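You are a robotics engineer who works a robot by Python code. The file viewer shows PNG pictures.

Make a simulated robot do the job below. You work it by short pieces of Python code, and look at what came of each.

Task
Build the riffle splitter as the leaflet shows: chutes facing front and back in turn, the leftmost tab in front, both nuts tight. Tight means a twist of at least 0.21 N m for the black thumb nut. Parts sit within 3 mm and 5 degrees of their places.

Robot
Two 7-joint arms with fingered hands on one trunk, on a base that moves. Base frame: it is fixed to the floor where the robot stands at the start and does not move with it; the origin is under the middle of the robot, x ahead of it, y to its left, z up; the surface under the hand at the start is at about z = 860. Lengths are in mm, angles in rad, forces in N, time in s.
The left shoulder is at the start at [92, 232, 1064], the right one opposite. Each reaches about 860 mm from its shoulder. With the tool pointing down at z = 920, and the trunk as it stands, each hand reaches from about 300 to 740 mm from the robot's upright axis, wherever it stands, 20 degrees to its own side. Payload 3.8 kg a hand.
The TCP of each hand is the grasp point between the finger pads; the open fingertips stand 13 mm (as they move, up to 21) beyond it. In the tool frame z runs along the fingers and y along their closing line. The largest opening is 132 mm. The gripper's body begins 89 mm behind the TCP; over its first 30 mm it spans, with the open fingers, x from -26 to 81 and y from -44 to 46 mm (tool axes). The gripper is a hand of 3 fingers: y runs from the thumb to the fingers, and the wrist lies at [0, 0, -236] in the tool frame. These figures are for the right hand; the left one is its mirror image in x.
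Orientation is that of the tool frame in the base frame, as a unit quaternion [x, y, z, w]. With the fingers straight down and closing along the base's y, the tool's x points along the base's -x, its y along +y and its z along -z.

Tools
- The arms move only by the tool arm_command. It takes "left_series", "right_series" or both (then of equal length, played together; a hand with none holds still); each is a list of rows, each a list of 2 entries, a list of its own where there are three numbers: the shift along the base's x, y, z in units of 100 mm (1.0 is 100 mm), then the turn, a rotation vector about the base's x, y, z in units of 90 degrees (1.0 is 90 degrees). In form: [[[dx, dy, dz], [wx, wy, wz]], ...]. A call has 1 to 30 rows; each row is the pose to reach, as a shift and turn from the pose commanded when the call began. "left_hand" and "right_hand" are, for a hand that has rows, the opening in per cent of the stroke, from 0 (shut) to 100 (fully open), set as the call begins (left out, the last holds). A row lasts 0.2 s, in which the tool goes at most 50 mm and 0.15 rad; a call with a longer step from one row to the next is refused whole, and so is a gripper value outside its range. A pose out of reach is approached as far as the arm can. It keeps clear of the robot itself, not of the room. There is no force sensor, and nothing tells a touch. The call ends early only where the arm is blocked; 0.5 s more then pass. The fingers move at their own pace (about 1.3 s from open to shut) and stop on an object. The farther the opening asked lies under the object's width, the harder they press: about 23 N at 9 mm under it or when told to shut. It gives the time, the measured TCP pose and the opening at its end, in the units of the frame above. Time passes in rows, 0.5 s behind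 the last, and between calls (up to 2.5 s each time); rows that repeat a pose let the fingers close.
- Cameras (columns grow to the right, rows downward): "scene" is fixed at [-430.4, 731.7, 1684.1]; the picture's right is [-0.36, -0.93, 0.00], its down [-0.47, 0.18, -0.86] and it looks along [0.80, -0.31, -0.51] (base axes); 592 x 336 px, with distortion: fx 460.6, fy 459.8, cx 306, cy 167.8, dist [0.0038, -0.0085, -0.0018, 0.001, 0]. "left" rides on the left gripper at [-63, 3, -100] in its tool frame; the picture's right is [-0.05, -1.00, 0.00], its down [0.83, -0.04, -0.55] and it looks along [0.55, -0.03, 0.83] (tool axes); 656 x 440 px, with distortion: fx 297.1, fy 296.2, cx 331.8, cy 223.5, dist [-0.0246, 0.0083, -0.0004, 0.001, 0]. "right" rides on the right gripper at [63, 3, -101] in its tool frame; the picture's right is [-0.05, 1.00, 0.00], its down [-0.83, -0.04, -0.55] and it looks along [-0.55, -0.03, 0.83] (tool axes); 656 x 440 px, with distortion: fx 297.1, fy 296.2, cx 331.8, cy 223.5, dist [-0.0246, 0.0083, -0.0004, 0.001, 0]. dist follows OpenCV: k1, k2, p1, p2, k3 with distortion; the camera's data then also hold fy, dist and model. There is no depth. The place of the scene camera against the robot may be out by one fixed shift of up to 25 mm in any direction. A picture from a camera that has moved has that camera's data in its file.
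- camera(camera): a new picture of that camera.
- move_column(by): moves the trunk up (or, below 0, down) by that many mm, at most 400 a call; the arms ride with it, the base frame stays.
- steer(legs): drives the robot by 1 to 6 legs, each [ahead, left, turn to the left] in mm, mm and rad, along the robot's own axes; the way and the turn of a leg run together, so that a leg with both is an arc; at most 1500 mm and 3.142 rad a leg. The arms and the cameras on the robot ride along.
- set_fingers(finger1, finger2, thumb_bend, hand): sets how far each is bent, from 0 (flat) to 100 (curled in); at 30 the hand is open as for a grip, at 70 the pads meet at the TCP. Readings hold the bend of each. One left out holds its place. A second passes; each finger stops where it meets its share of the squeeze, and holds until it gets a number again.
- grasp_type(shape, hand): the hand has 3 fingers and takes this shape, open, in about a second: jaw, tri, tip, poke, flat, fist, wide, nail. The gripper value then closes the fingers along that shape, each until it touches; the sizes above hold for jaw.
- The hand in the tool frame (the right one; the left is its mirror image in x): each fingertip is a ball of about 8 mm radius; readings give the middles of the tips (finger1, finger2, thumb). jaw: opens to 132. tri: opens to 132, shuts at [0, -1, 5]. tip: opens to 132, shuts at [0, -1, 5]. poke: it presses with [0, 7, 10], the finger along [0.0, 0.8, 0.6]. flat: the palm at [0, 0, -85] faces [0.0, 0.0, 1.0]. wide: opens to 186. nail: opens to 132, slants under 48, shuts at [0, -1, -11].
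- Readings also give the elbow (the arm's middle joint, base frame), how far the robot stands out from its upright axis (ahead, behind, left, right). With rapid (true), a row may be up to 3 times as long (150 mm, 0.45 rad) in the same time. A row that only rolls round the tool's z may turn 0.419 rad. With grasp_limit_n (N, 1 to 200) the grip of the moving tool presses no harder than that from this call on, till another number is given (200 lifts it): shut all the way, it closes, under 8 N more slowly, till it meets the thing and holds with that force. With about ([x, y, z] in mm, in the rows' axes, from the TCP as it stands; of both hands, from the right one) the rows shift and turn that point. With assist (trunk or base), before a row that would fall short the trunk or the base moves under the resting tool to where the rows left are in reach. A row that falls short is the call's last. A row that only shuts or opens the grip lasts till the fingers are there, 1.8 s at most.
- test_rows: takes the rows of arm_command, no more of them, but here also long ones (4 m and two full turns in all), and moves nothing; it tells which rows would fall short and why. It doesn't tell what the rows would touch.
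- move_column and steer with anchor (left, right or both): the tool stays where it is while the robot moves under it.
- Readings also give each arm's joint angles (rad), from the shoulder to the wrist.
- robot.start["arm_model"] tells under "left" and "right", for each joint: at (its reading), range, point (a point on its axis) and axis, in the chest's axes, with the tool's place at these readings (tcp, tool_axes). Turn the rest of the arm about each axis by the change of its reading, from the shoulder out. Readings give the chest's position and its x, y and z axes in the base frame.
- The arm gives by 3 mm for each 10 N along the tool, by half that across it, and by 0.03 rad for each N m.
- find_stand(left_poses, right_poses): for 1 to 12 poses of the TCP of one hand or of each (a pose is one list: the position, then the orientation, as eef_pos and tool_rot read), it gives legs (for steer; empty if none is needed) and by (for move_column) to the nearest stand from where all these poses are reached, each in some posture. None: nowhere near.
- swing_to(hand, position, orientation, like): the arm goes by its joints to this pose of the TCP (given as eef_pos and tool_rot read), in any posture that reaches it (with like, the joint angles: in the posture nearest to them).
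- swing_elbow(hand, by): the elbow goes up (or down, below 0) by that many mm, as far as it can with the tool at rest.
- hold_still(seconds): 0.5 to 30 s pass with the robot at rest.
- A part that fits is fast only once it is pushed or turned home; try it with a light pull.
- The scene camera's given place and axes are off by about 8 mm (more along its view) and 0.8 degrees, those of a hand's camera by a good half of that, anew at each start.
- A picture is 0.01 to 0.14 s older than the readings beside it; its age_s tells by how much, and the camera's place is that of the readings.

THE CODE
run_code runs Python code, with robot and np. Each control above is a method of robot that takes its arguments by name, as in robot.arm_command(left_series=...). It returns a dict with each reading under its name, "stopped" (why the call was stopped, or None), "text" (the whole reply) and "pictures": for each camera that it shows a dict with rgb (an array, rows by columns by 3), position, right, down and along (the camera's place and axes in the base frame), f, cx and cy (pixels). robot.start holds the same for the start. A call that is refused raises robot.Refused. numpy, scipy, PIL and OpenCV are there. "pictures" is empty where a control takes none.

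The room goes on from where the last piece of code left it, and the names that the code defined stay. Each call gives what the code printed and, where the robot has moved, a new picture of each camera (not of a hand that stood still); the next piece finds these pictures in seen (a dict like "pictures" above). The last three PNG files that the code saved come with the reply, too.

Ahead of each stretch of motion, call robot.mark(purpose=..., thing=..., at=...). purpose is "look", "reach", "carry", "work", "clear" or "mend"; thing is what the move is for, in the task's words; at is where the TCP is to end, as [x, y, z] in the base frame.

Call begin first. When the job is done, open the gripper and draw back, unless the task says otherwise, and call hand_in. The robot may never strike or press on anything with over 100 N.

Request:
begin()

```text
The code runs in /workdir/runs/start0.
time_s: 0.0
left_eef_pos: [350.3, 123.5, 1068.8]
left_tool_rot: [0.0, 1.0, 0.0, 0.0]
left_opening: 131.9
left_shape: jaw
left_bend: [30.0, 30.0, 30.0]
left_fingertips: [[-11.9, 73.4, 4.4], [12.0, 74.0, 5.5], [-0.5, -75.0, 3.9]]
left_joint angles: [2.498, 1.216, -1.148, 2.059, -0.888, 1.805, -0.04]
left_elbow: [315.7, 409.2, 1217.4]
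right_eef_pos: [474.6, -244.2, 1128.6]
right_tool_rot: [0.0, 1.0, 0.0, 0.0]
right_opening: 131.8
right_shape: jaw
right_bend: [30.0, 30.0, 30.0]
right_fingertips: [[12.0, 74.5, 4.7], [-11.9, 74.4, 5.4], [-0.2, -74.3, 3.0]]
right_joint angles: [2.599, 1.326, -1.391, 1.534, -1.056, 2.011, 2.457]
right_elbow: [290.2, -432.6, 1224.8]
trunk travel left (down, up): [-350.0, 132.0]
robot x, y, heading: [-2.2, -1.2, -0.0]
stands out: [526.0, 280.0, 474.0, 499.0]
chest position: [46.7, -0.3, 1049.5]
chest axes: [[0.874, 0.0, -0.4859], [0.0, 1.0, 0.0], [0.4859, 0.0, 0.874]]
at 0 s; pictures: scene, right, left
```

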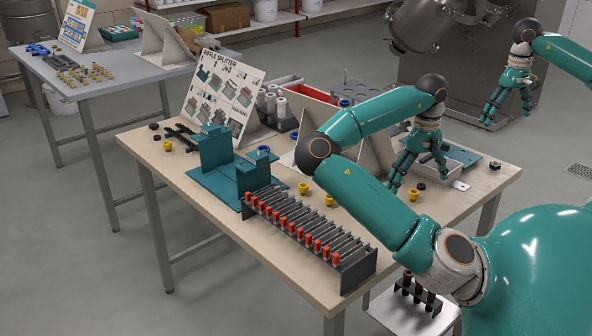

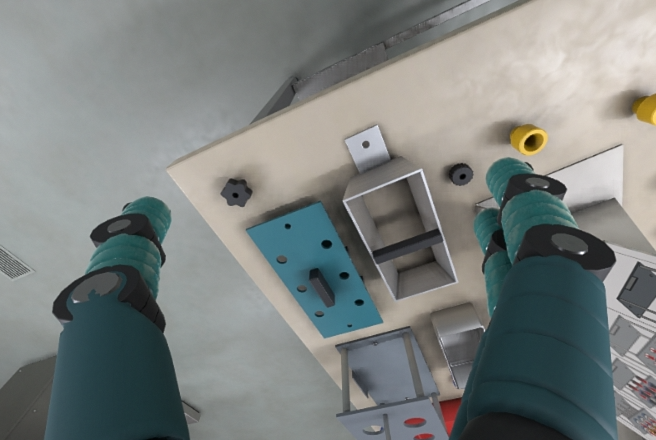

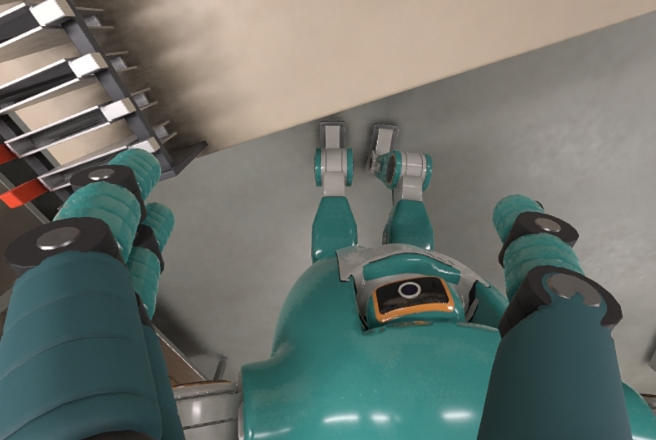

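```python
import numpy as np, cv2, os
from PIL import Image
print(os.getcwd(), os.listdir('.'))
st=robot.start
print(st.keys())
for k,v in st['pictures'].items():
    print(k,{a:(b if a!='rgb' else b.shape) for a,b in v.items()})
print(st['arm_model'])
def crop(img,x0,y0,x1,y1,s,name):
    im=Image.fromarray(img[y0:y1,x0:x1]).resize(((x1-x0)*s,(y1-y0)*s),Image.LANCZOS); im.save(name)
sc=st['pictures']['scene']['rgb']
crop(sc,100,30,400,320,4,'a.png')
crop(sc,170,40,280,160,9,'b.png')
crop(sc,270,60,540,300,4,'c.png')
```

```text
/workdir/runs/start0 ['now.json', '.link', '.new', '.mark', '.shown', 'printed.txt', 'pics']
dict_keys(['stopped', 'text', 'time_s', 'left_eef_pos', 'left_tool_rot', 'left_opening', 'left_shape', 'left_bend', 'left_fingertips', 'left_joint angles', 'left_elbow', 'right_eef_pos', 'right_tool_rot', 'right_opening', 'right_shape', 'right_bend', 'right_fingertips', 'right_joint angles', 'right_elbow', 'trunk travel left (down, up)', 'robot x, y, heading', 'stands out', 'chest position', 'chest axes', 'pictures', 'arm_model'])
scene {'position': array([-430.4,  731.7, 1684.1]), 'right': array([-0.3645, -0.9312,  0.    ]), 'down': array([-0.4712,  0.1844, -0.8625]), 'along': array([ 0.8032, -0.3144, -0.506 ]), 'f': 460.6, 'cx': 306.0, 'cy': 167.8, 'fy': 459.8, 'dist': array([ 0.0038, -0.0085, -0.0018,  0.001 ,  0.    ]), 'model': 'radial', 'age_s': 0.022, 'rgb': (336, 592, 3)}
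right {'position': array([ 412.2, -240.8, 1228.8]), 'right': array([0.0503, 0.9987, 0.001 ]), 'down': array([ 0.83  , -0.0423,  0.5562]), 'along': array([ 0.5555, -0.0271, -0.831 ]), 'f': 297.1, 'cx': 331.8, 'cy': 223.5, 'fy': 296.2, 'dist': array([-0.0246,  0.0083, -0.0004,  0.001 ,  0.    ]), 'model': 'radial', 'age_s': 0.043, 'rgb': (440, 656, 3)}
left {'position': array([ 414.5,  126.2, 1169.4]), 'right': array([ 0.0541, -0.9986,  0.0017]), 'down': array([-0.8307, -0.044 ,  0.5551]), 'along': array([-0.5542, -0.0315, -0.8317]), 'f': 297.1, 'cx': 331.8, 'cy': 223.5, 'fy': 296.2, 'dist': array([-0.0246,  0.0083, -0.0004,  0.001 ,  0.    ]), 'model': 'radial', 'age_s': 0.034, 'rgb': (440, 656, 3)}
{'left': {'at': [2.49687, 1.2158, -1.1486, 2.05966, -0.88837, 1.80432, -0.03997], 'range': [[-1.15192, 2.96706], [-0.40143, 2.56563], [-2.56563, 2.56563], [0.03491, 2.51327], [-2.86234, 2.86234], [-2.00713, 2.00713], [-3.00197, 3.00197]], 'point': [[20.0, 173.9, 0.0], [32.3, 232.1, 35.1], [67.7, 291.4, 102.7], [153.5, 407.0, 279.0], [157.2, 319.7, 327.1], [141.5, 123.0, 372.0], [168.3, 123.0, 323.9]], 'axis': [[0.0, -0.9553, -0.2955], [-0.7993, -0.1776, 0.5742], [-0.3661, -0.6137, -0.6995], [0.9244, -0.1532, -0.3494], [0.0773, 0.972, -0.2218], [0.8729, 0.0415, 0.4861], [-0.4865, 0.0, 0.8737]], 'slides': [False, False, False, False, False, False, False], 'tcp': [256.5, 123.0, 165.5], 'tool_axes': [[-0.8737, -0.0015, -0.4865], [-0.0013, 1.0, -0.0007], [0.4865, 0.0, -0.8737]]}, 'right': {'at': [2.59827, 1.32575, -1.3919, 1.53397, -1.05645, 2.00992, 2.45725], 'range': [[-1.15192, 2.96706], [-0.40143, 2.56563], [-2.56563, 2.56563], [0.03491, 2.51327], [-2.86234, 2.86234], [-2.00713, 2.00713], [-3.00197, 3.00197]], 'point': [[20.0, -173.9, 0.0], [30.5, -231.7, 36.2], [56.5, -298.1,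 101.6], [125.3, -431.3, 272.8], [160.8, -385.5, 354.0], [219.9, -243.5, 485.5], [246.7, -243.5, 437.5]], 'axis': [[0.0, -0.9553, 0.2955], [0.856, -0.1528, -0.4939], [0.2681, -0.6857, 0.6767], [-0.921, 0.0237, 0.3888], [0.2923, 0.7018, 0.6497], [-0.6773, 0.6315, -0.3774], [0.4868, 0.0001, -0.8735]], 'slides': [False, False, False, False, False, False, False], 'tcp': [335.0, -243.5, 279.1], 'tool_axes': [[-0.8735, -0.0008, -0.4868], [-0.0008, 1.0, -0.0004], [0.4868, 0.0001, -0.8735]]}}
at 0 s; pictures: a.png, b.png, c.png
```

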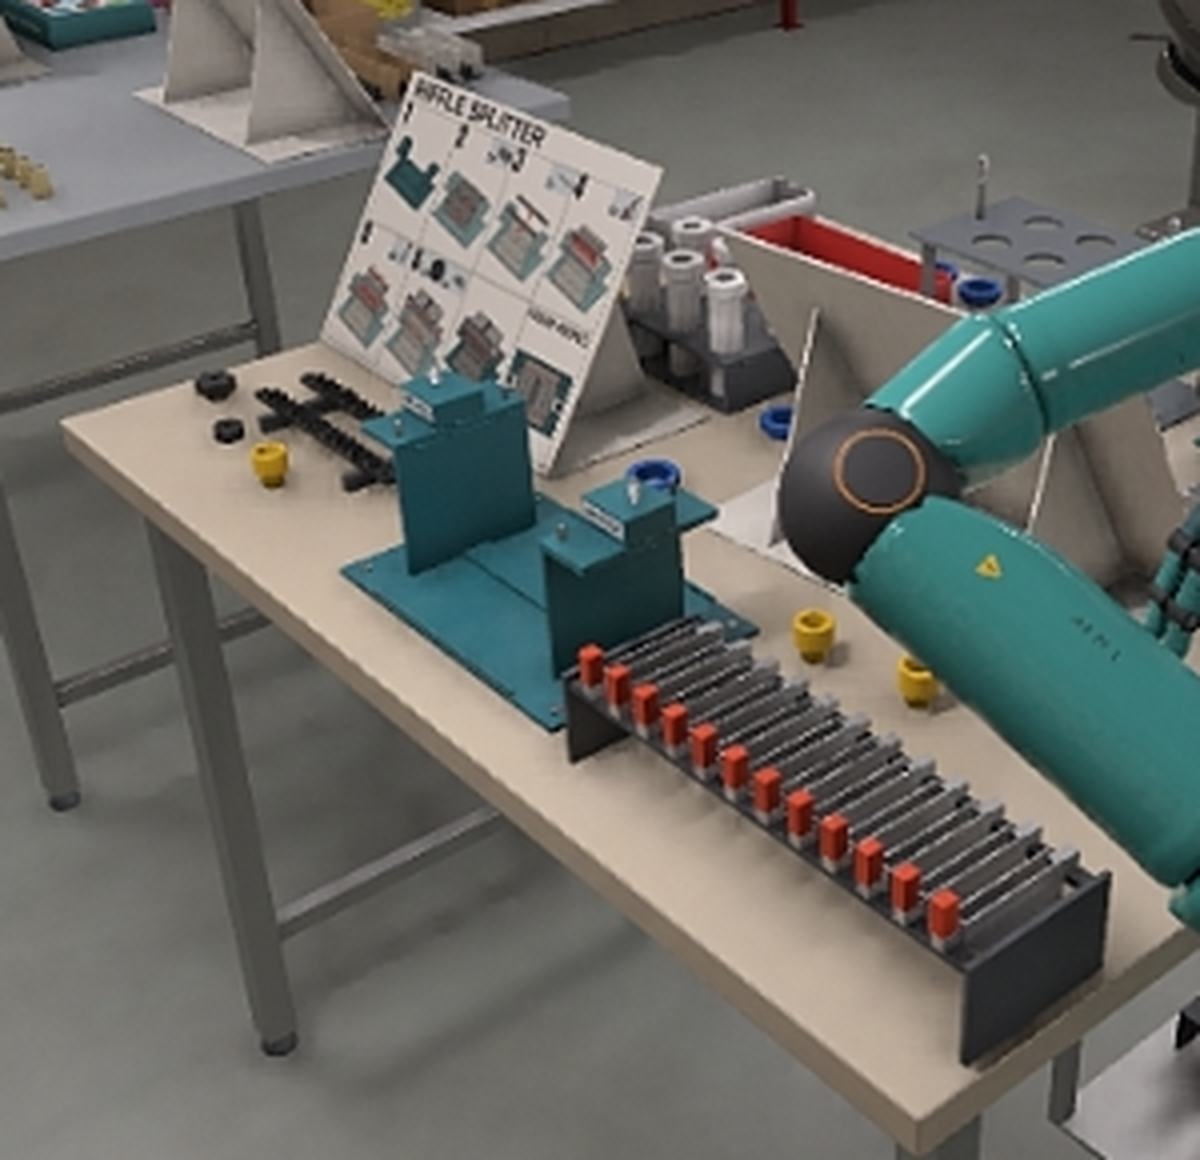

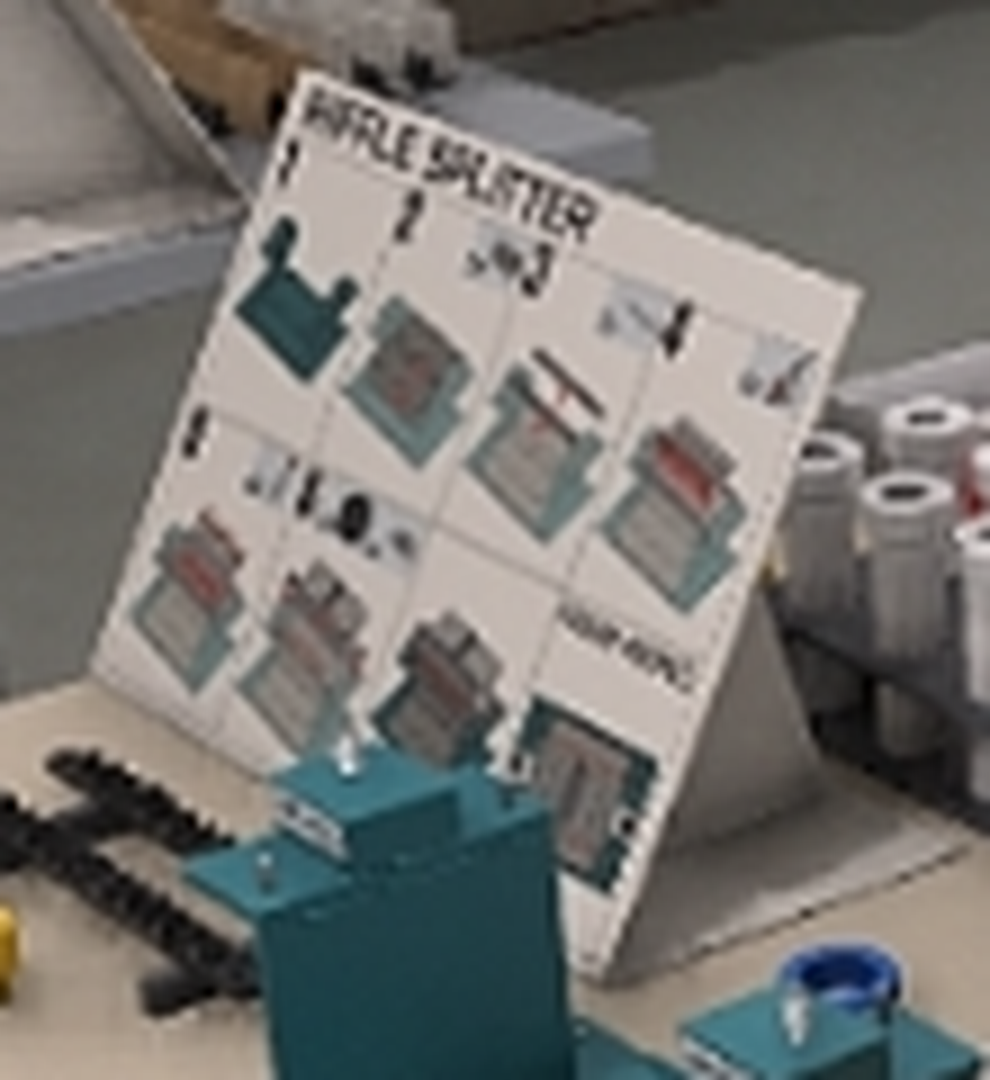

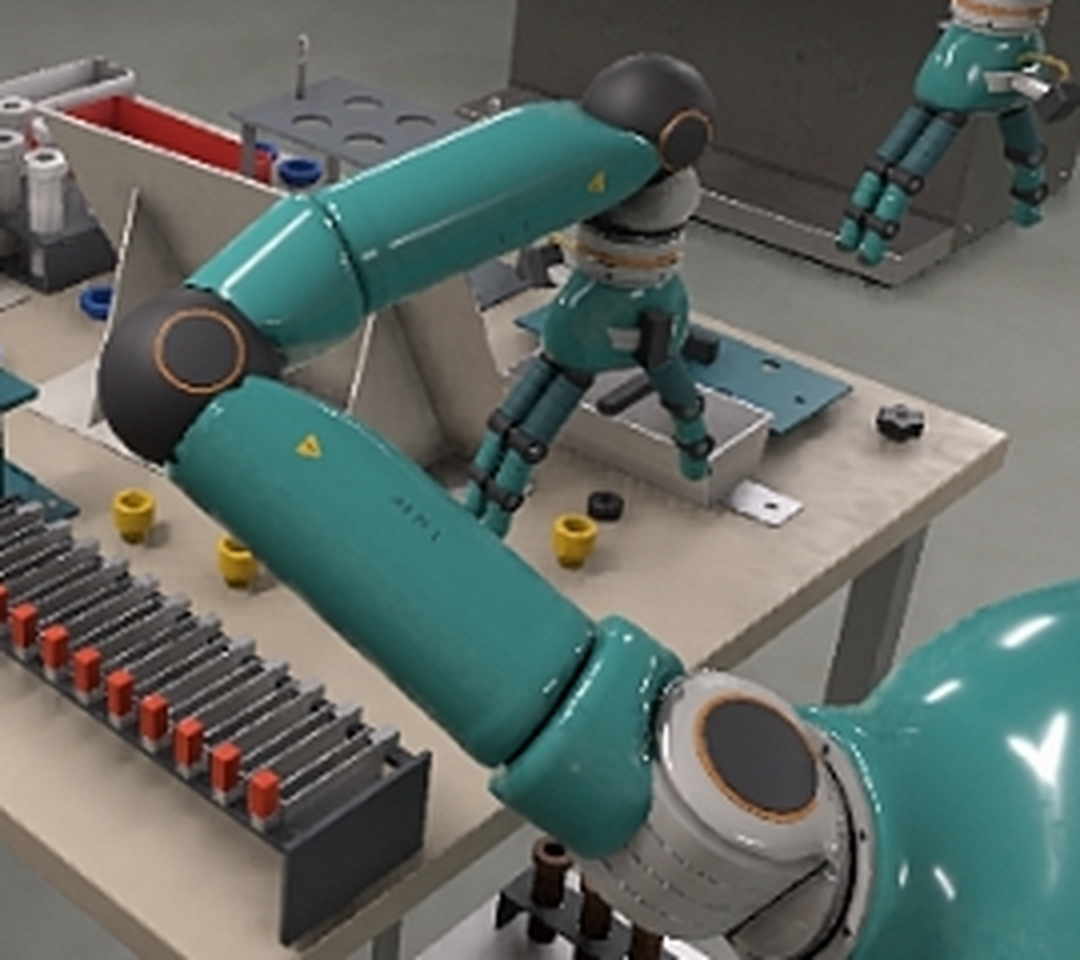

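```python
def K(c): return np.array([[c['f'],0,c['cx']],[0,c.get('fy',c['f']),c['cy']],[0,0,1.]])
def Rcam(c): return np.array([c['right'],c['down'],c['along']],float)
def proj(c,P):
    P=np.asarray(P,float).reshape(-1,3)
    Q=(P-c['position'])@Rcam(c).T
    x=Q[:,0]/Q[:,2]; y=Q[:,1]/Q[:,2]
    k1,k2,p1,p2,k3=c['dist']; r2=x*x+y*y
    rad=1+k1*r2+k2*r2*r2+k3*r2**3
    xd=x*rad+2*p1*x*y+p2*(r2+2*x*x); yd=y*rad+p1*(r2+2*y*y)+2*p2*x*y
    return np.stack([c['f']*xd+c['cx'],c['fy']*yd+c['cy']],1)
def ray(c,uv):
    uv=np.asarray(uv,float).reshape(-1,1,2)
    n=cv2.undistortPoints(uv,K(c),np.array(c['dist'])).reshape(-1,2)
    d=np.c_[n,np.ones(len(n))]@Rcam(c)
    return d/np.linalg.norm(d,axis=1,keepdims=True)
def onz(c,uv,z):
    d=ray(c,uv); t=(z-c['position'][2])/d[:,2]
    return c['position']+d*t[:,None]
def tri(obs):
    A=np.zeros((3,3));b=np.zeros(3)
    for c,uv in obs:
        d=ray(c,uv)[0]; M=np.eye(3)-np.outer(d,d); A+=M; b+=M@c['position']
    p=np.linalg.solve(A,b)
    return p,[np.round(proj(c,p)[0]-uv,1) for c,uv in obs]
np.set_printoptions(precision=1,suppress=True,linewidth=150)
P0=st['pictures']; S=P0['scene']
pts={'corner FL':(116,136),'corner FR':(329.5,311),'corner BR':(521.5,169),'base FL':(185.5,172.5),'base FR':(239,211.5),'base BR':(289.5,187.5),'rack FR':(341,295),'rack BR':(375.5,272),'rack FL':(243,220),'leaf L':(180,115),'leaf R':(237,149),'star':(153.5,127),'nut':(157,138),'yel':(167.5,151),'star2':(495,167),'nut2':(421,187),'yel2':(413.5,201),'yel3':(303.5,194.5)}
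for k,v in pts.items(): print(k,onz(S,v,860)[0])
print(tri([(S,(521.5,169)),(P0['right'],(166.5,168))]))
print(tri([(S,(495,165)),(P0['right'],(236,192))]))
print(tri([(S,(421,185)),(P0['right'],(461,175))]))
print(tri([(S,(463,186.5)),(P0['right'],(366,144.5))]))
def topview(c,z,x0,x1,y0,y1,res=1.0,name=None):
    xs=np.arange(x1,x0,-res); ys=np.arange(y1,y0,-res)
    X,Y=np.meshgrid(xs,ys,indexing='ij')
    P=np.stack([X.ravel(),Y.ravel(),np.full(X.size,z)],1)
    uv=proj(c,P).astype(np.float32)
    dep=(P-c['position'])@c['along']; uv[dep<=0]=-1
    im=cv2.remap(c['rgb'],uv[:,0].reshape(X.shape),uv[:,1].reshape(X.shape),cv2.INTER_CUBIC)
    if name: Image.fromarray(im).save(name)
    return im
im=topview(S,860,-100,1600,-600,900,1.5,'a.png')
crop(P0['right']['rgb'],200,80,656,440,3,'b.png')
crop(P0['left']['rgb'],0,0,240,240,5,'c.png')
```

```text
corner FL [1389.2  837.4  860. ]
corner FR [247.7 408.1 860. ]
corner BR [ 593.  -481.5  860. ]
base FL [1000.   621.7  860. ]
base FR [706.7 505.7 860. ]
base BR [777.8 317.2 860. ]
rack FR [283.2 362.1 860. ]
rack BR [322.9 246.5 860. ]
rack FL [660.5 505.3 860. ]
leaf L [1506.8  568.2  860. ]
leaf R [1104.9  412.4  860. ]
star [1421.8  688.9  860. ]
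nut [1311.3  686.   860. ]
yel [1184.4  660.6  860. ]
star2 [ 638.3 -404.9  860. ]
nut2 [622.4 -87.7 860. ]
yel2 [561.6 -19.8 860. ]
yel3 [722.3 289.2 860. ]
(array([ 551.1, -444.1,  890.4]), [array([2.6, 0.2]), array([6.4, 3.5])])
(array([ 587. , -362.7,  900.4]), [array([3. , 1.1]), array([6. , 5.8])])
(array([592. , -74.8, 878.2]), [array([2.6, 2.8]), array([4.4, 8.2])])
(array([ 542.3, -199.9,  877.3]), [array([2.6, 1.6]), array([4.3, 6.3])])
at 0 s; pictures: a.png, b.png, c.png
```

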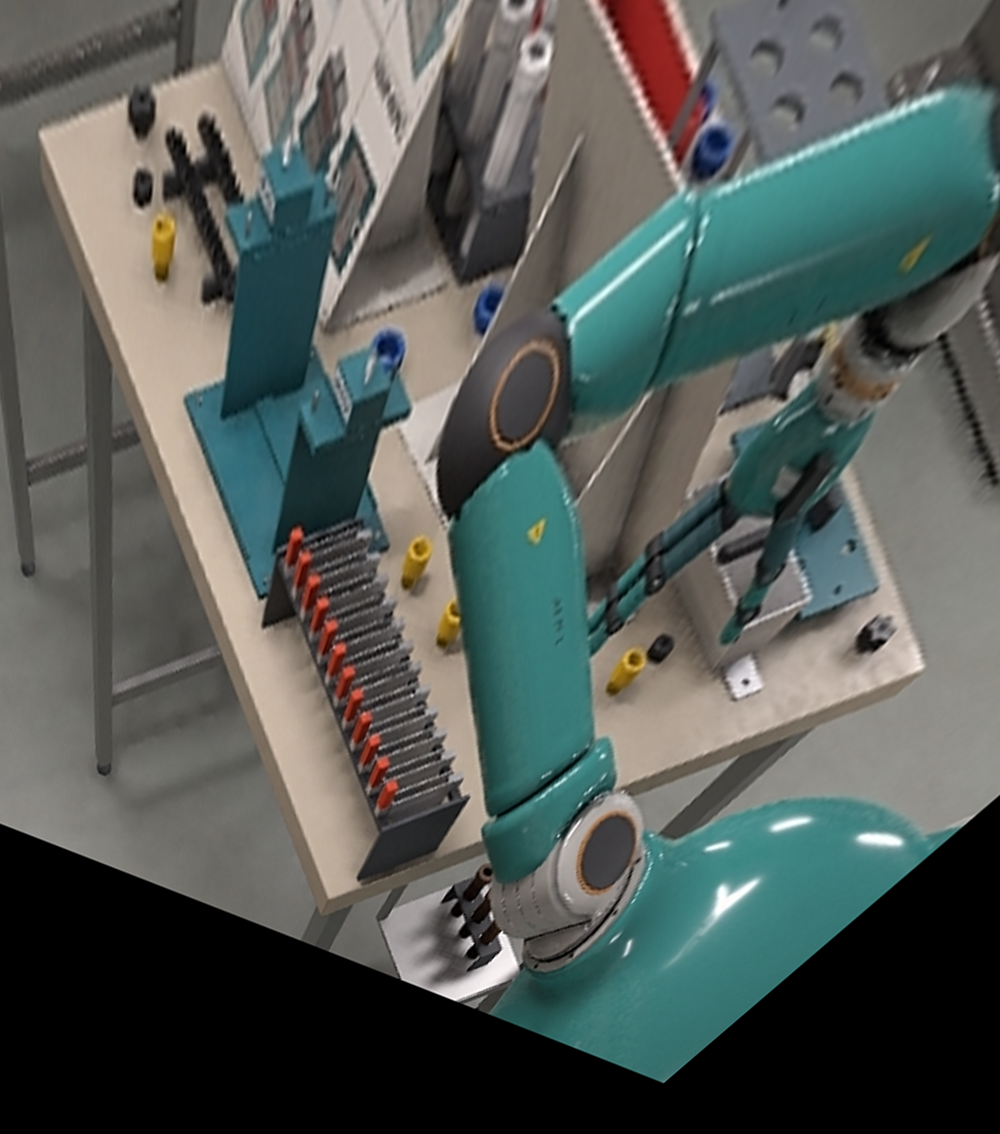

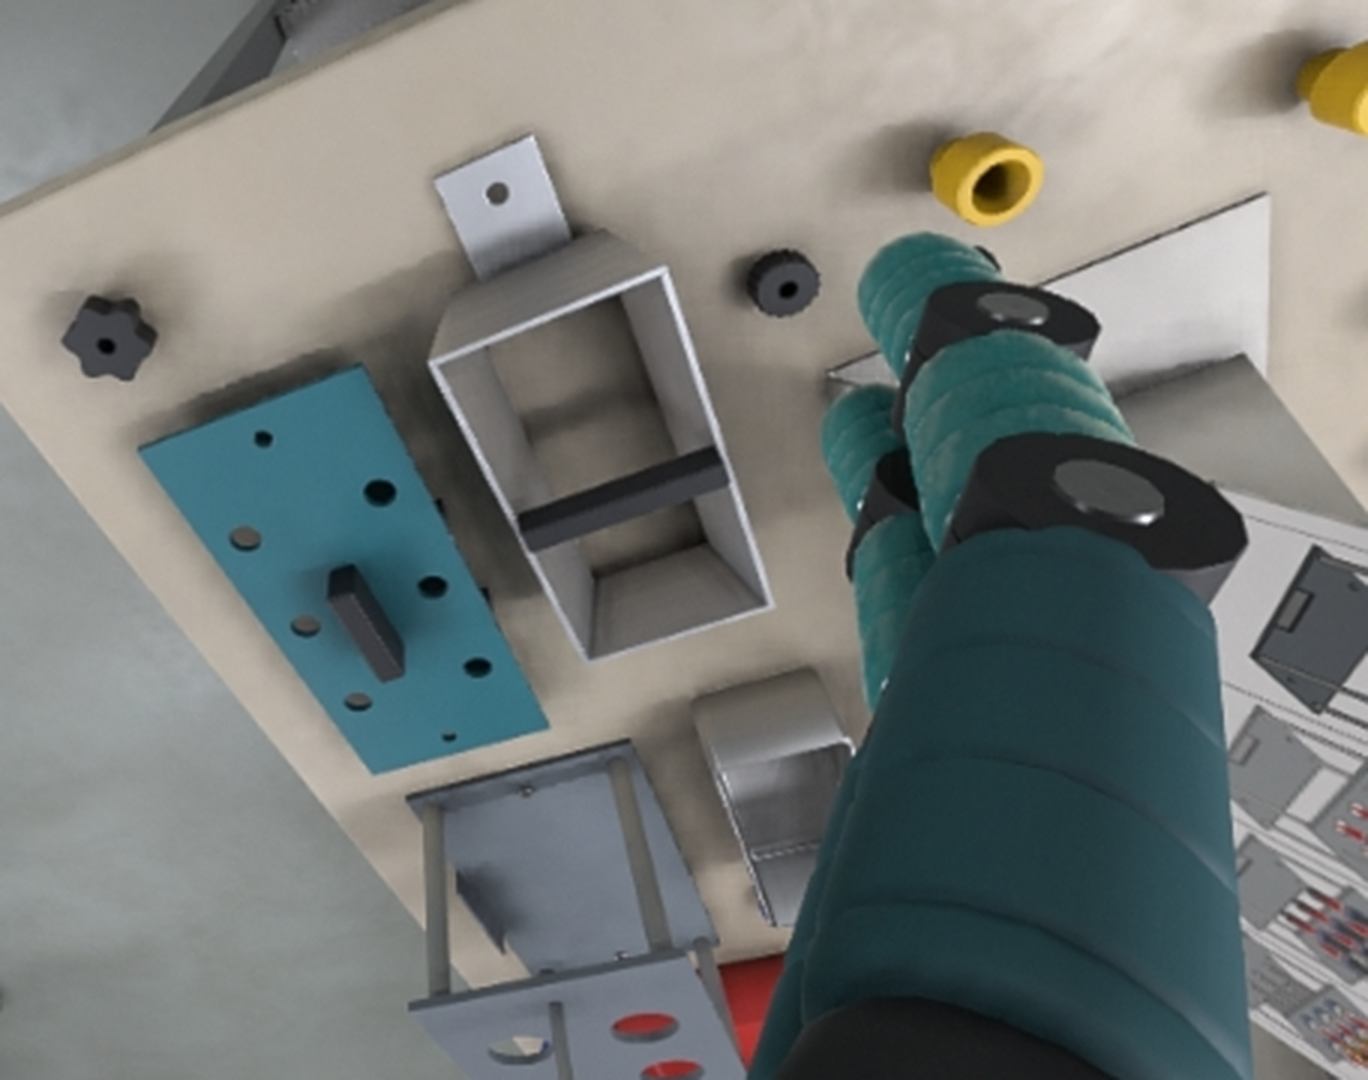

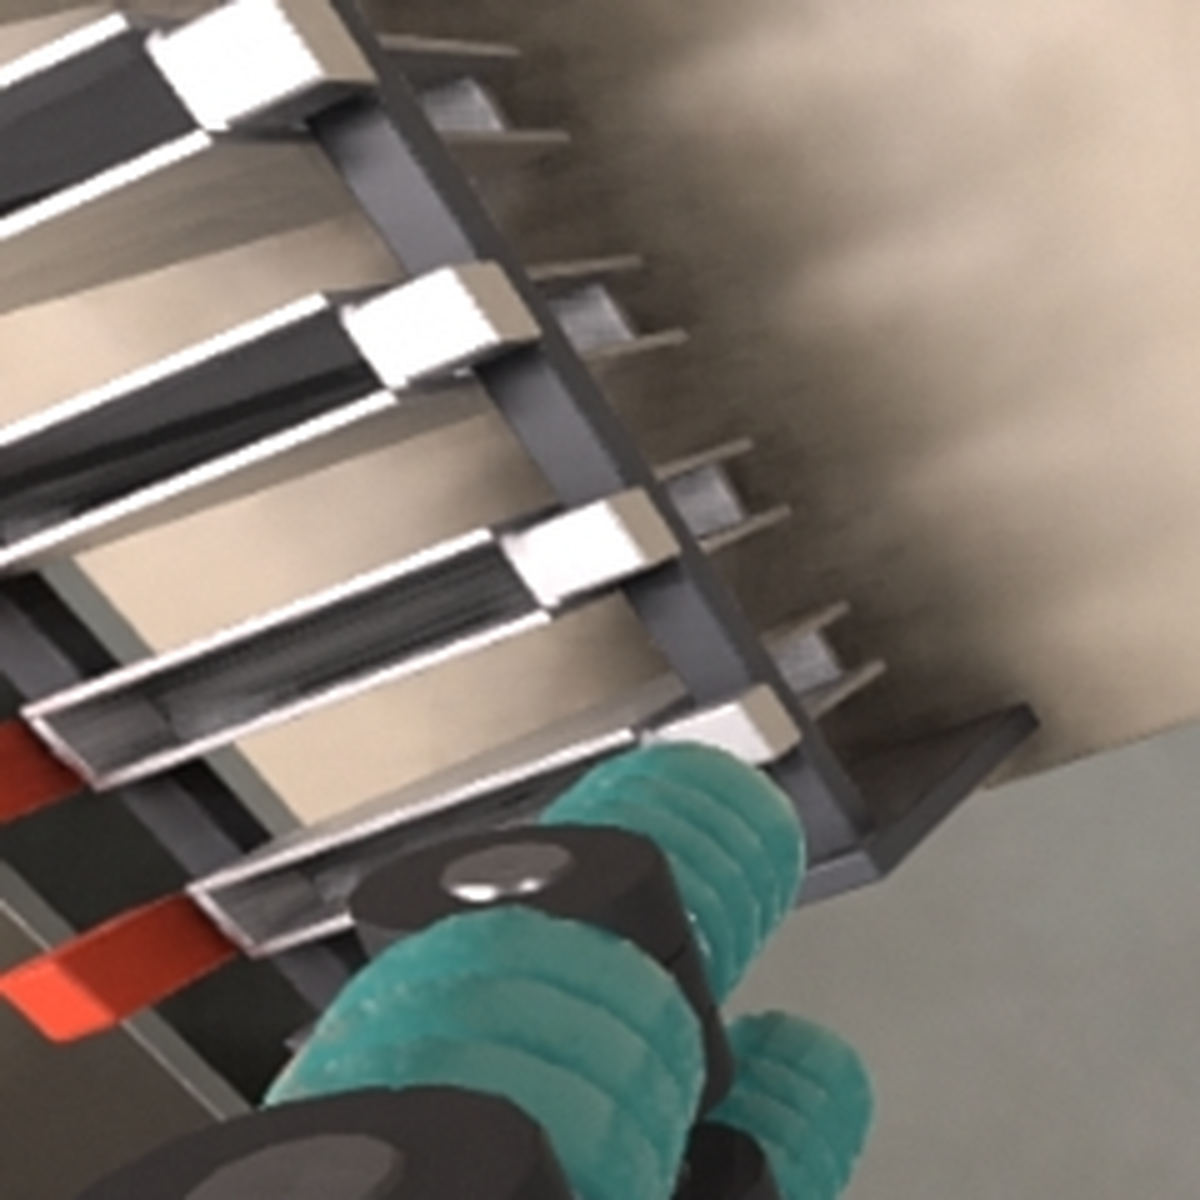

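```python
crop(sc,300,220,520,336,6,'a.png')
L=P0['left']['rgb']
g=(255*(L/255.)**0.6).astype(np.uint8)
crop(g,0,100,656,440,2,'b.png')
crop(sc,230,50,420,180,7,'c.png')
for z in (300,400,500,600,700):
    print(z,onz(S,[(365,311),(461,310),(420,334),(400,280)],z))
print(onz(S,[(168,292),(115,230),(60,165)],0))
print(onz(S,[(68,97),(8,48),(196,65)],860))
```

```text
300 [[ 658.4   59.9  300. ]
 [ 526.9 -289.7  300. ]
 [ 487.3  -77.   300. ]
 [ 754.9 -155.4  300. ]]
400 [[ 579.7  108.4  400. ]
 [ 457.8 -215.9  400. ]
 [ 421.   -18.6  400. ]
 [ 669.3  -91.3  400. ]]
500 [[ 501.1  157.   500. ]
 [ 388.6 -142.1  500. ]
 [ 354.7   39.9  500. ]
 [ 583.7  -27.2  500. ]]
600 [[422.4 205.5 600. ]
 [319.4 -68.3 600. ]
 [288.4  98.3 600. ]
 [498.   36.8 600. ]]
700 [[343.7 254.  700. ]
 [250.3   5.5 700. ]
 [222.1 156.7 700. ]
 [412.4 100.9 700. ]]
[[1357.4  765.9    0. ]
 [1976.8  994.7    0. ]
 [2932.3 1345.     0. ]]
[[1916.4 1037.8  860. ]
 [2965.6 1436.   860. ]
 [2186.7  381.5  860. ]]
at 0 s; pictures: a.png, b.png, c.png
```

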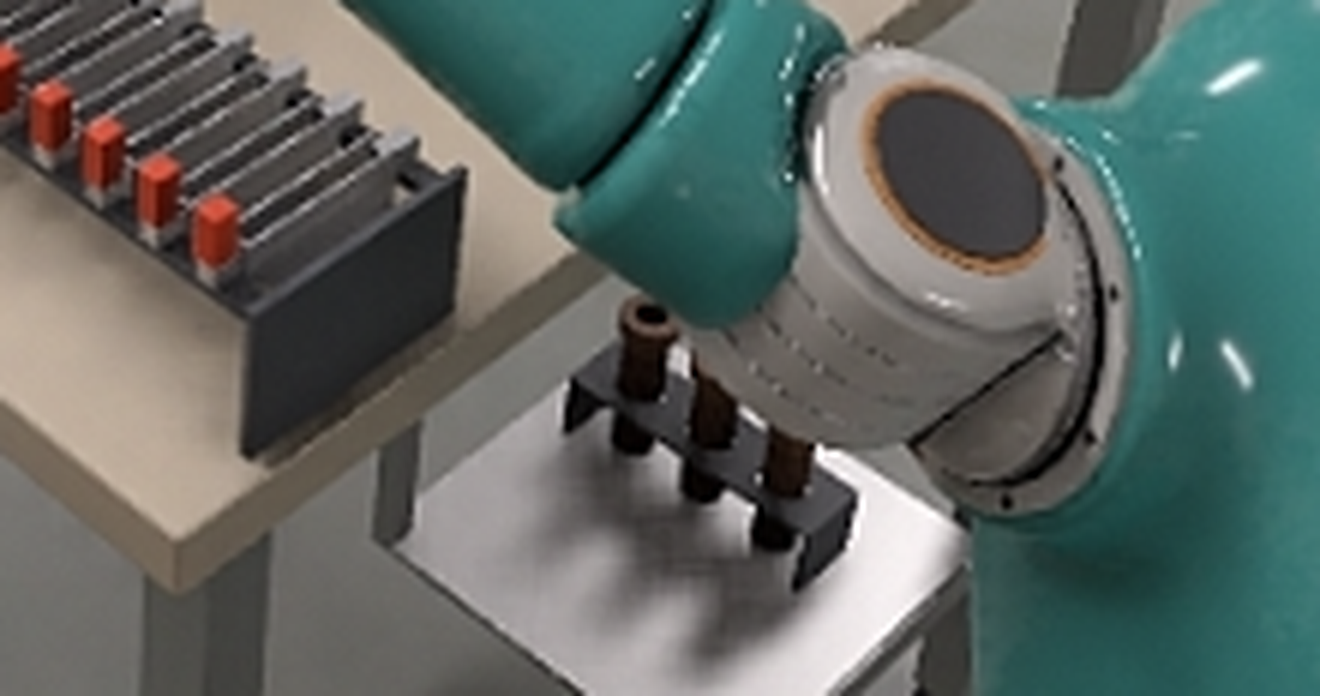

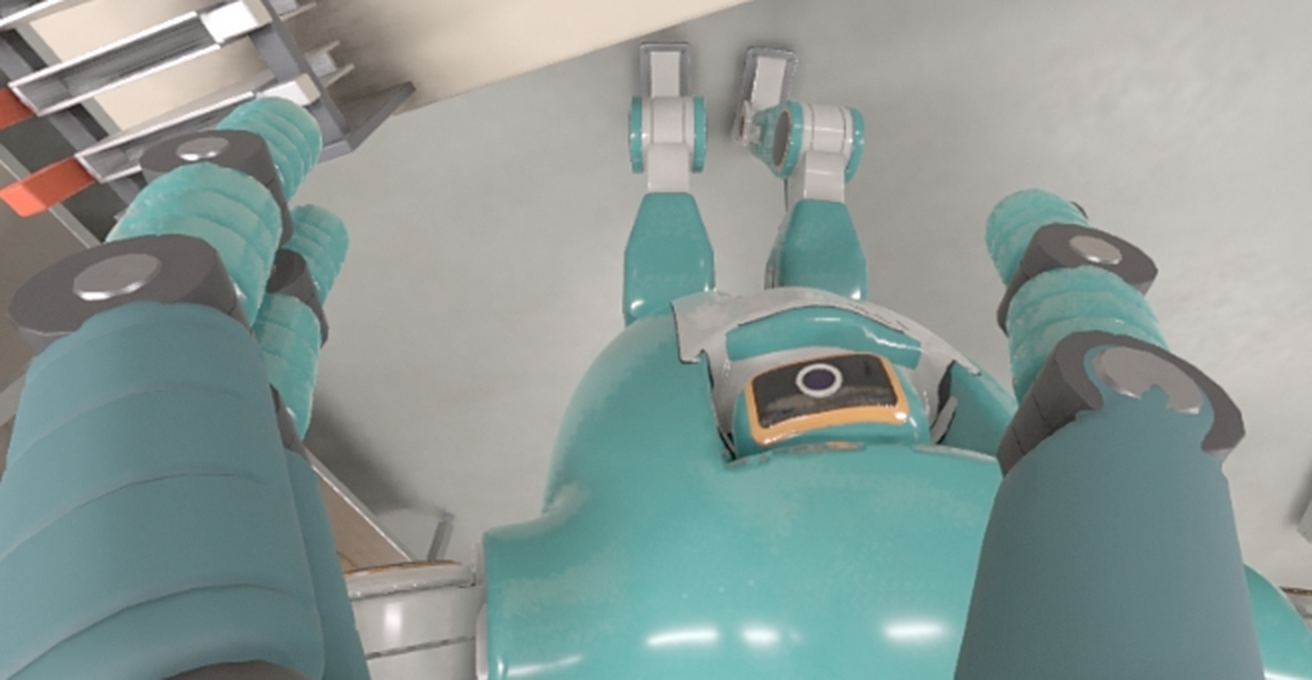

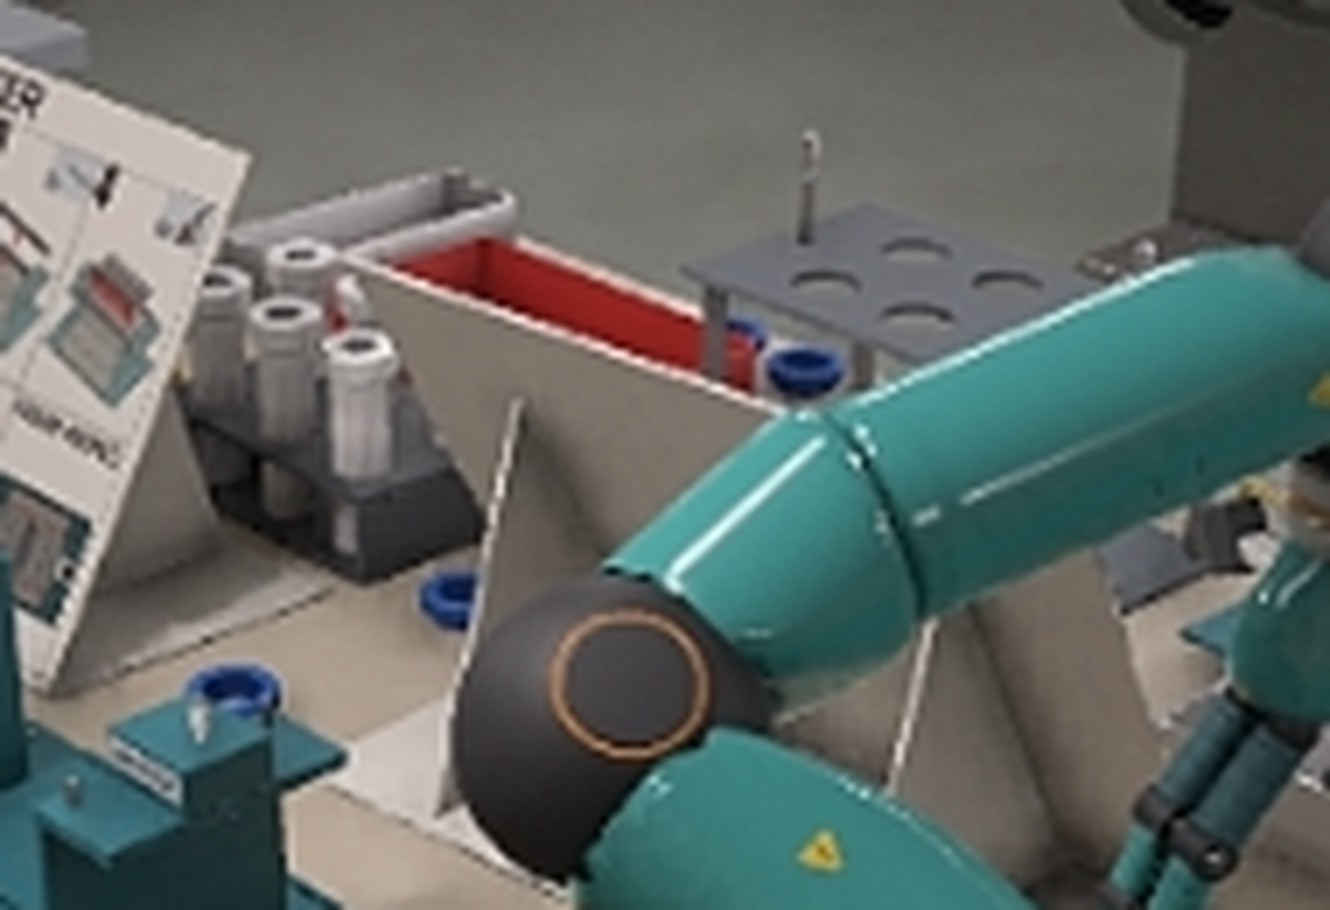

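```python
Lc=P0['left']
for z in (600,700,750,800,860,900):
    a=onz(S,[(365,310.5),(461.5,310),(436,294.5),(397,335.5),(437,335.5),(393,286.5)],z)
    b=onz(Lc,[(0,179),(25,207),(152,323),(208,380)],z)
    print(z); print(a[:,:2].ravel()); print(b[:,:2].ravel())
print(onz(Lc,[(224,357),(333,123),(385,125),(655,340)],0))
crop(g,0,150,260,440,4,'a.png')
topview(Lc,0,-1500,700,-1200,1500,2.5,'b.png')
```

```text
600
[424.2 204.6 318.9 -69.7 400.8 -35.2 307.9 162.6 266.1  55.9 480.8  73.4]
[ 111.3  817.3   42.9  800.1 -354.6  626.2 -670.4  515.3]
700
[345.3 253.2 249.8   4.2 324.2  35.6 239.8 215.1 201.9 118.3 396.7 134.1]
[ 164.6  695.9  108.1  681.7 -219.5  538.4 -479.9  447. ]
750
[305.9 277.5 215.2  41.2 285.8  70.9 205.7 241.4 169.7 149.4 354.7 164.5]
[ 191.2  635.3  140.8  622.6 -152.   494.5 -384.6  412.8]
800
[266.5 301.8 180.7  78.1 247.5 106.3 171.7 267.6 137.6 180.6 312.7 194.9]
[ 217.8  574.6  173.4  563.4  -84.5  450.6 -289.4  378.6]
860
[219.2 331.  139.2 122.5 201.5 148.8 130.8 299.1  99.1 218.  262.2 231.3]
[ 249.8  501.7  212.6  492.4   -3.4  397.9 -175.   337.6]
900
[187.7 350.4 111.5 152.1 170.8 177.1 103.6 320.1  73.4 242.9 228.6 255.6]
[271.1 453.2 238.7 445.   50.6 362.7 -98.8 310.3]
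[[-1504.7   760.      0. ]
 [  103.4   102.7     0. ]
 [  106.7   -99.3     0. ]
 [-1177.3 -2091.      0. ]]
at 0 s; pictures: a.png, b.png
```

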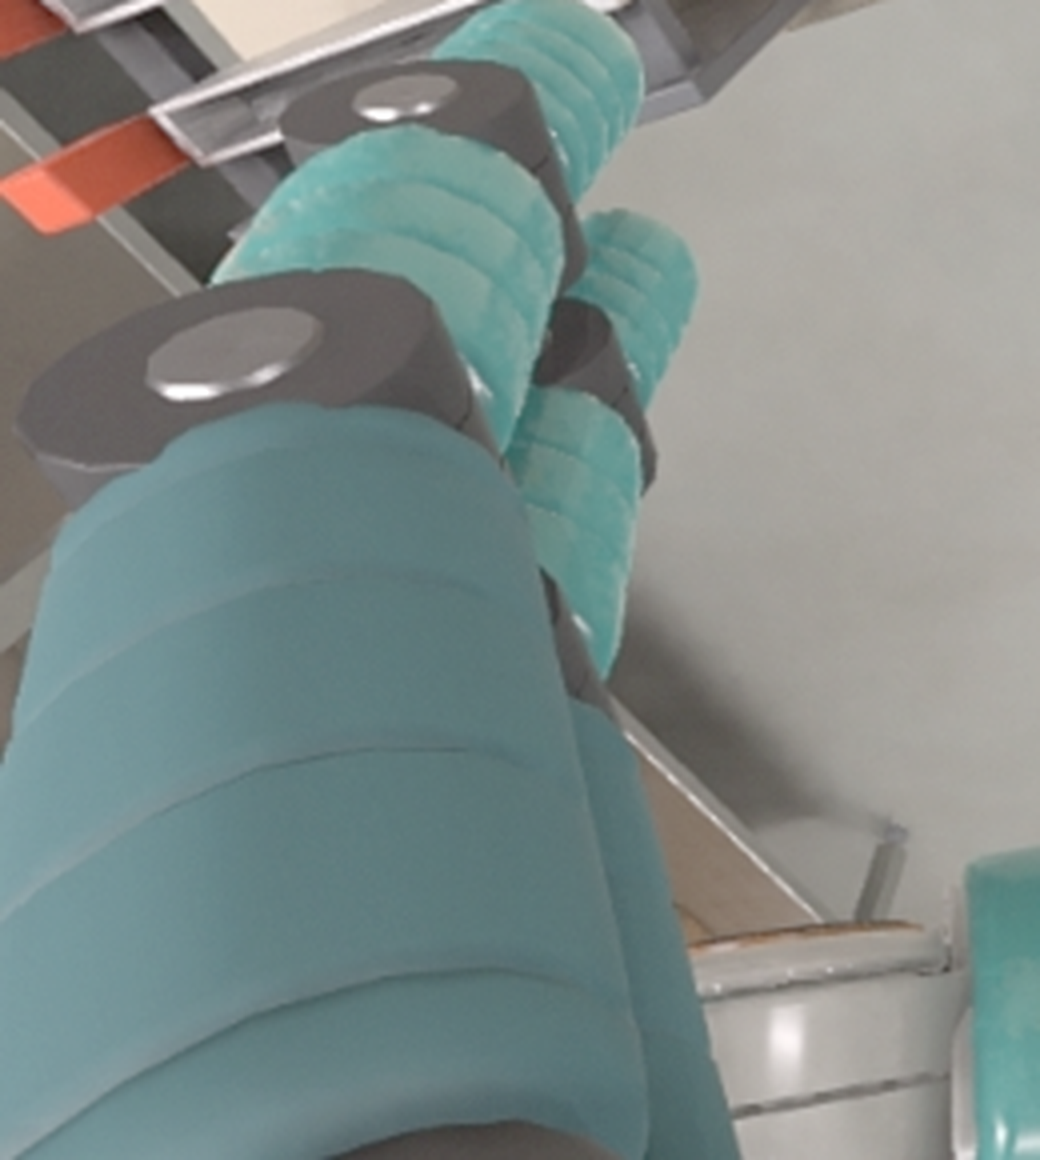

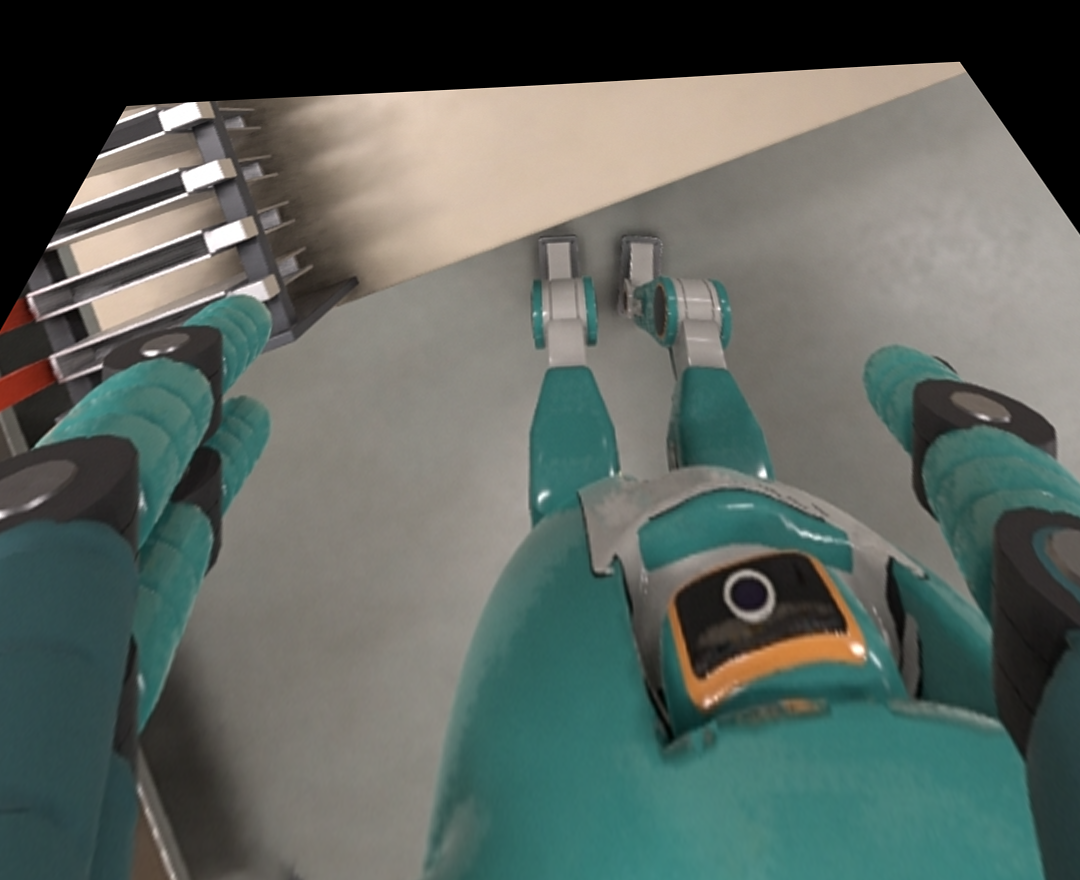

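```python
from scipy.spatial.transform import Rotation as Rot, Slerp
TH=np.radians(-69.2)
def setW(th):
    global RW,TH
    TH=th
    RW=Rot.from_euler('z',th).as_matrix()   # W -> base
setW(TH)
def b2w(p): return np.asarray(p,float)@RW
def w2b(p): return np.asarray(p,float)@RW.T
def camW(c):
    d=dict(c)
    for k in ('position','right','down','along'): d[k]=b2w(c[k])
    return d
def leg_to(cur,goal):
    # cur, goal: x,y,heading in base frame -> twist leg
    th=goal[2]-cur[2]; D=np.array(goal[:2])-np.array(cur[:2])
    a=-(cur[2]+th/2); c,s=np.cos(a),np.sin(a)
    v=np.array([c*D[0]-s*D[1],s*D[0]+c*D[1]])
    if abs(th)>1e-6: v*= (th/2)/np.sin(th/2)
    return [float(v[0]),float(v[1]),float(th)]
def Wpose(X,Y,h=0): 
    p=w2b([X,Y,0]); return [p[0],p[1],TH+h]
for k,v in pts.items(): print(k,b2w(onz(S,v,860)[0]))
a=Wpose(-640,230); b=Wpose(-620,1080)
legs=[leg_to([-2.2,-1.2,0],a),leg_to(a,b)]
print(legs)
robot.mark(purpose='look',thing='leaflet, from the front of the riffle splitter',at=list(w2b([-270,1203,1069])))
r=robot.steer(legs=legs)
print(r['text'])
```

```text
corner FL [-289.5 1596.   860. ]
corner FR [-293.5  376.5  860. ]
corner BR [660.7 383.3 860. ]
base FL [-226.1 1155.6  860. ]
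base FR [-221.7  840.2  860. ]
base BR [-20.3 839.8 860. ]
rack FR [-237.9  393.4  860. ]
rack BR [-115.8  389.4  860. ]
rack FL [-237.8  796.8  860. ]
leaf L [   3.9 1610.3  860. ]
leaf R [   6.8 1179.4  860. ]
star [-139.1 1573.8  860. ]
nut [-175.7 1469.5  860. ]
yel [-196.9 1341.8  860. ]
star2 [605.1 452.9 860. ]
nut2 [303.  550.7 860. ]
yel2 [217.9 518.  860. ]
yel3 [-13.8 777.9 860. ]
[[-420.1484536690935, 590.2020126178455, -1.2077678423800762], [19.999999999999943, 850.0000000000001, 0.0]]
time_s: 13.3
left_eef_pos: [1043.3, 697.0, 1068.8]
left_tool_rot: [0.559, 0.829, 0.0, 0.0]
left_opening: 131.9
left_shape: jaw
left_bend: [30.0, 30.0, 30.0]
left_fingertips: [[-11.9, 73.4, 4.4], [12.0, 74.0, 5.5], [-0.5, -75.0, 3.9]]
left_joint angles: [2.498, 1.216, -1.148, 2.059, -0.888, 1.805, -0.04]
left_elbow: [1293.0, 837.4, 1217.1]
right_eef_pos: [749.4, 446.5, 1130.5]
right_tool_rot: [0.56, 0.829, 0.0, 0.0]
right_opening: 131.8
right_shape: jaw
right_bend: [30.0, 30.0, 30.0]
right_fingertips: [[12.0, 74.5, 4.7], [-11.9, 74.4, 5.4], [-0.2, -74.3, 3.0]]
right_joint angles: [2.599, 1.326, -1.391, 1.534, -1.056, 2.011, 2.457]
right_elbow: [504.1, 547.7, 1226.0]
trunk travel left (down, up): [-350.0, 132.0]
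robot x, y, heading: [795.9, 980.1, -1.189]
stands out: [526.0, 280.0, 474.0, 499.0]
chest position: [815.2, 934.7, 1050.0]
chest axes: [[0.3258, -0.811, -0.4859], [0.9279, 0.3728, -0.0002], [0.1814, -0.4508, 0.874]]
cut short: leg 1
at 13 s; pictures: scene, right, left
```

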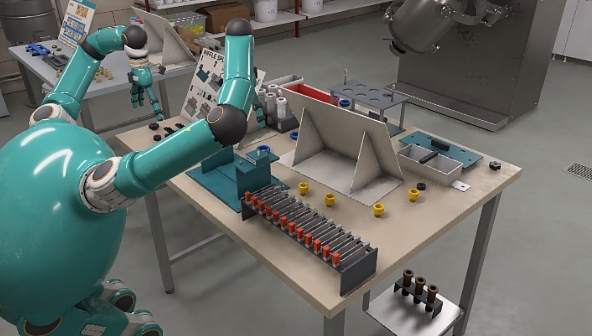

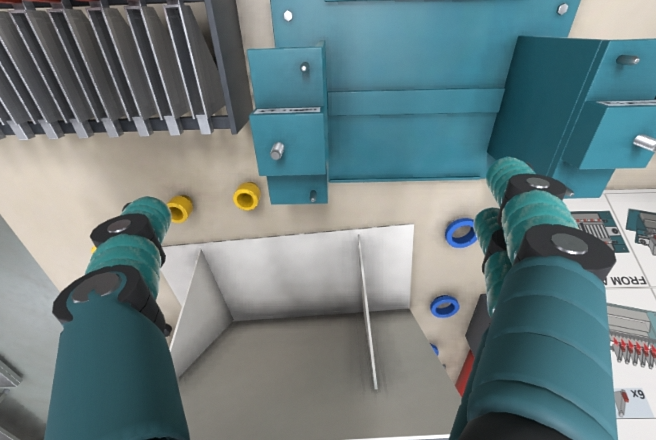

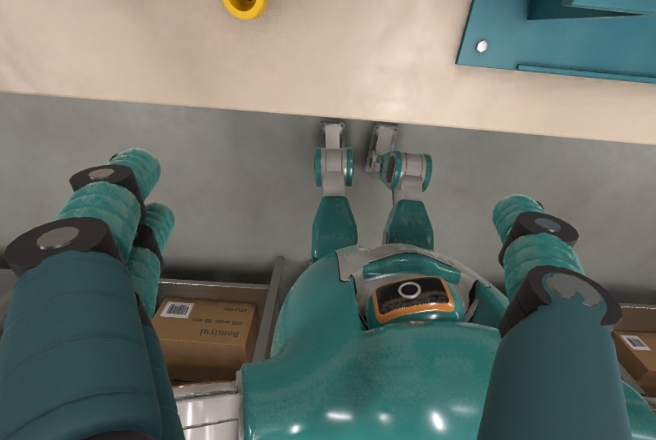

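```python
print(r['stopped'])
last=r
P1=dict(seen)
def upd(res):
    global last
    last=res; return res
def pose(hand,res=None):
    res=res or last
    p=b2w(res[hand+'_eef_pos']); R=RW.T@Rot.from_quat(res[hand+'_tool_rot']).as_matrix()
    return p,R
def Rt(hand,yaw=0,tilt=0,roll=0):
    # yaw (deg): direction in W in which the hand's camera looks; tilt (deg): fingers lean toward that direction
    B=np.diag([-1.,1,-1]) if hand=='right' else np.diag([1.,-1,-1])
    return Rot.from_euler('z',yaw,degrees=True).as_matrix()@Rot.from_euler('y',-tilt,degrees=True).as_matrix()@Rot.from_euler('x',roll,degrees=True).as_matrix()@B
def ypr(hand,R):
    B=np.diag([-1.,1,-1]) if hand=='right' else np.diag([1.,-1,-1])
    a=Rot.from_matrix(R@B.T).as_euler('ZYX',degrees=True)
    y=a[0]
    if hand=='right' and y<-60: y+=360
    if hand=='left' and y>60: y-=360
    return np.array([y,-a[1],a[2]])
def state6(hand,res=None):
    p,R=pose(hand,res); return np.r_[p,ypr(hand,R)]
def rows_from(hand,p0,R0,seq):
    rows=[]
    for s in seq:
        d=w2b(np.array(s[:3])-p0)/100
        w=w2b(Rot.from_matrix(Rt(hand,*s[3:6])@R0.T).as_rotvec())/(np.pi/2)
        rows.append([[float(v) for v in d],[float(v) for v in w]])
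    return rows
def lin(a,b,n,ease=True):
    a=np.array(a,float);b=np.array(b,float)
    t=np.arange(1,n+1)/n
    if ease: t=0.6*t+0.4*(3*t*t-2*t**3)
    return [a+(b-a)*u for u in t]
s0=state6('left'); print(s0, state6('right'))
goal=[-110,1385,1130,0,22,0]
seq=lin(s0,goal,28)
p0,R0=pose('left')
rows=rows_from('left',p0,R0,seq)
print(robot.test_rows(left_series=rows))
crop(seen['right']['rgb'][::-1,::-1],0,0,656,440,2,'a.png')
```

```text
None
[-281.1 1222.8 1068.8 -178.8   -0.     0. ] [-151.3  859.1 1130.5    1.1   -0.     0. ]
{'stopped': None, 'text': 'every row is in reach\nleft fingertips at the last pose, as now bent (base frame): [[1183.0, 578.0, 1121.0], [1191.0, 557.0, 1130.0], [1326.0, 621.0, 1127.0]]', 'every row is in reach': '', 'left fingertips at the last pose, as now bent (base frame)': [[1183.0, 578.0, 1121.0], [1191.0, 557.0, 1130.0], [1326.0, 621.0, 1127.0]], 'pictures': {}}
at 13 s; pictures: scene, a.png
```

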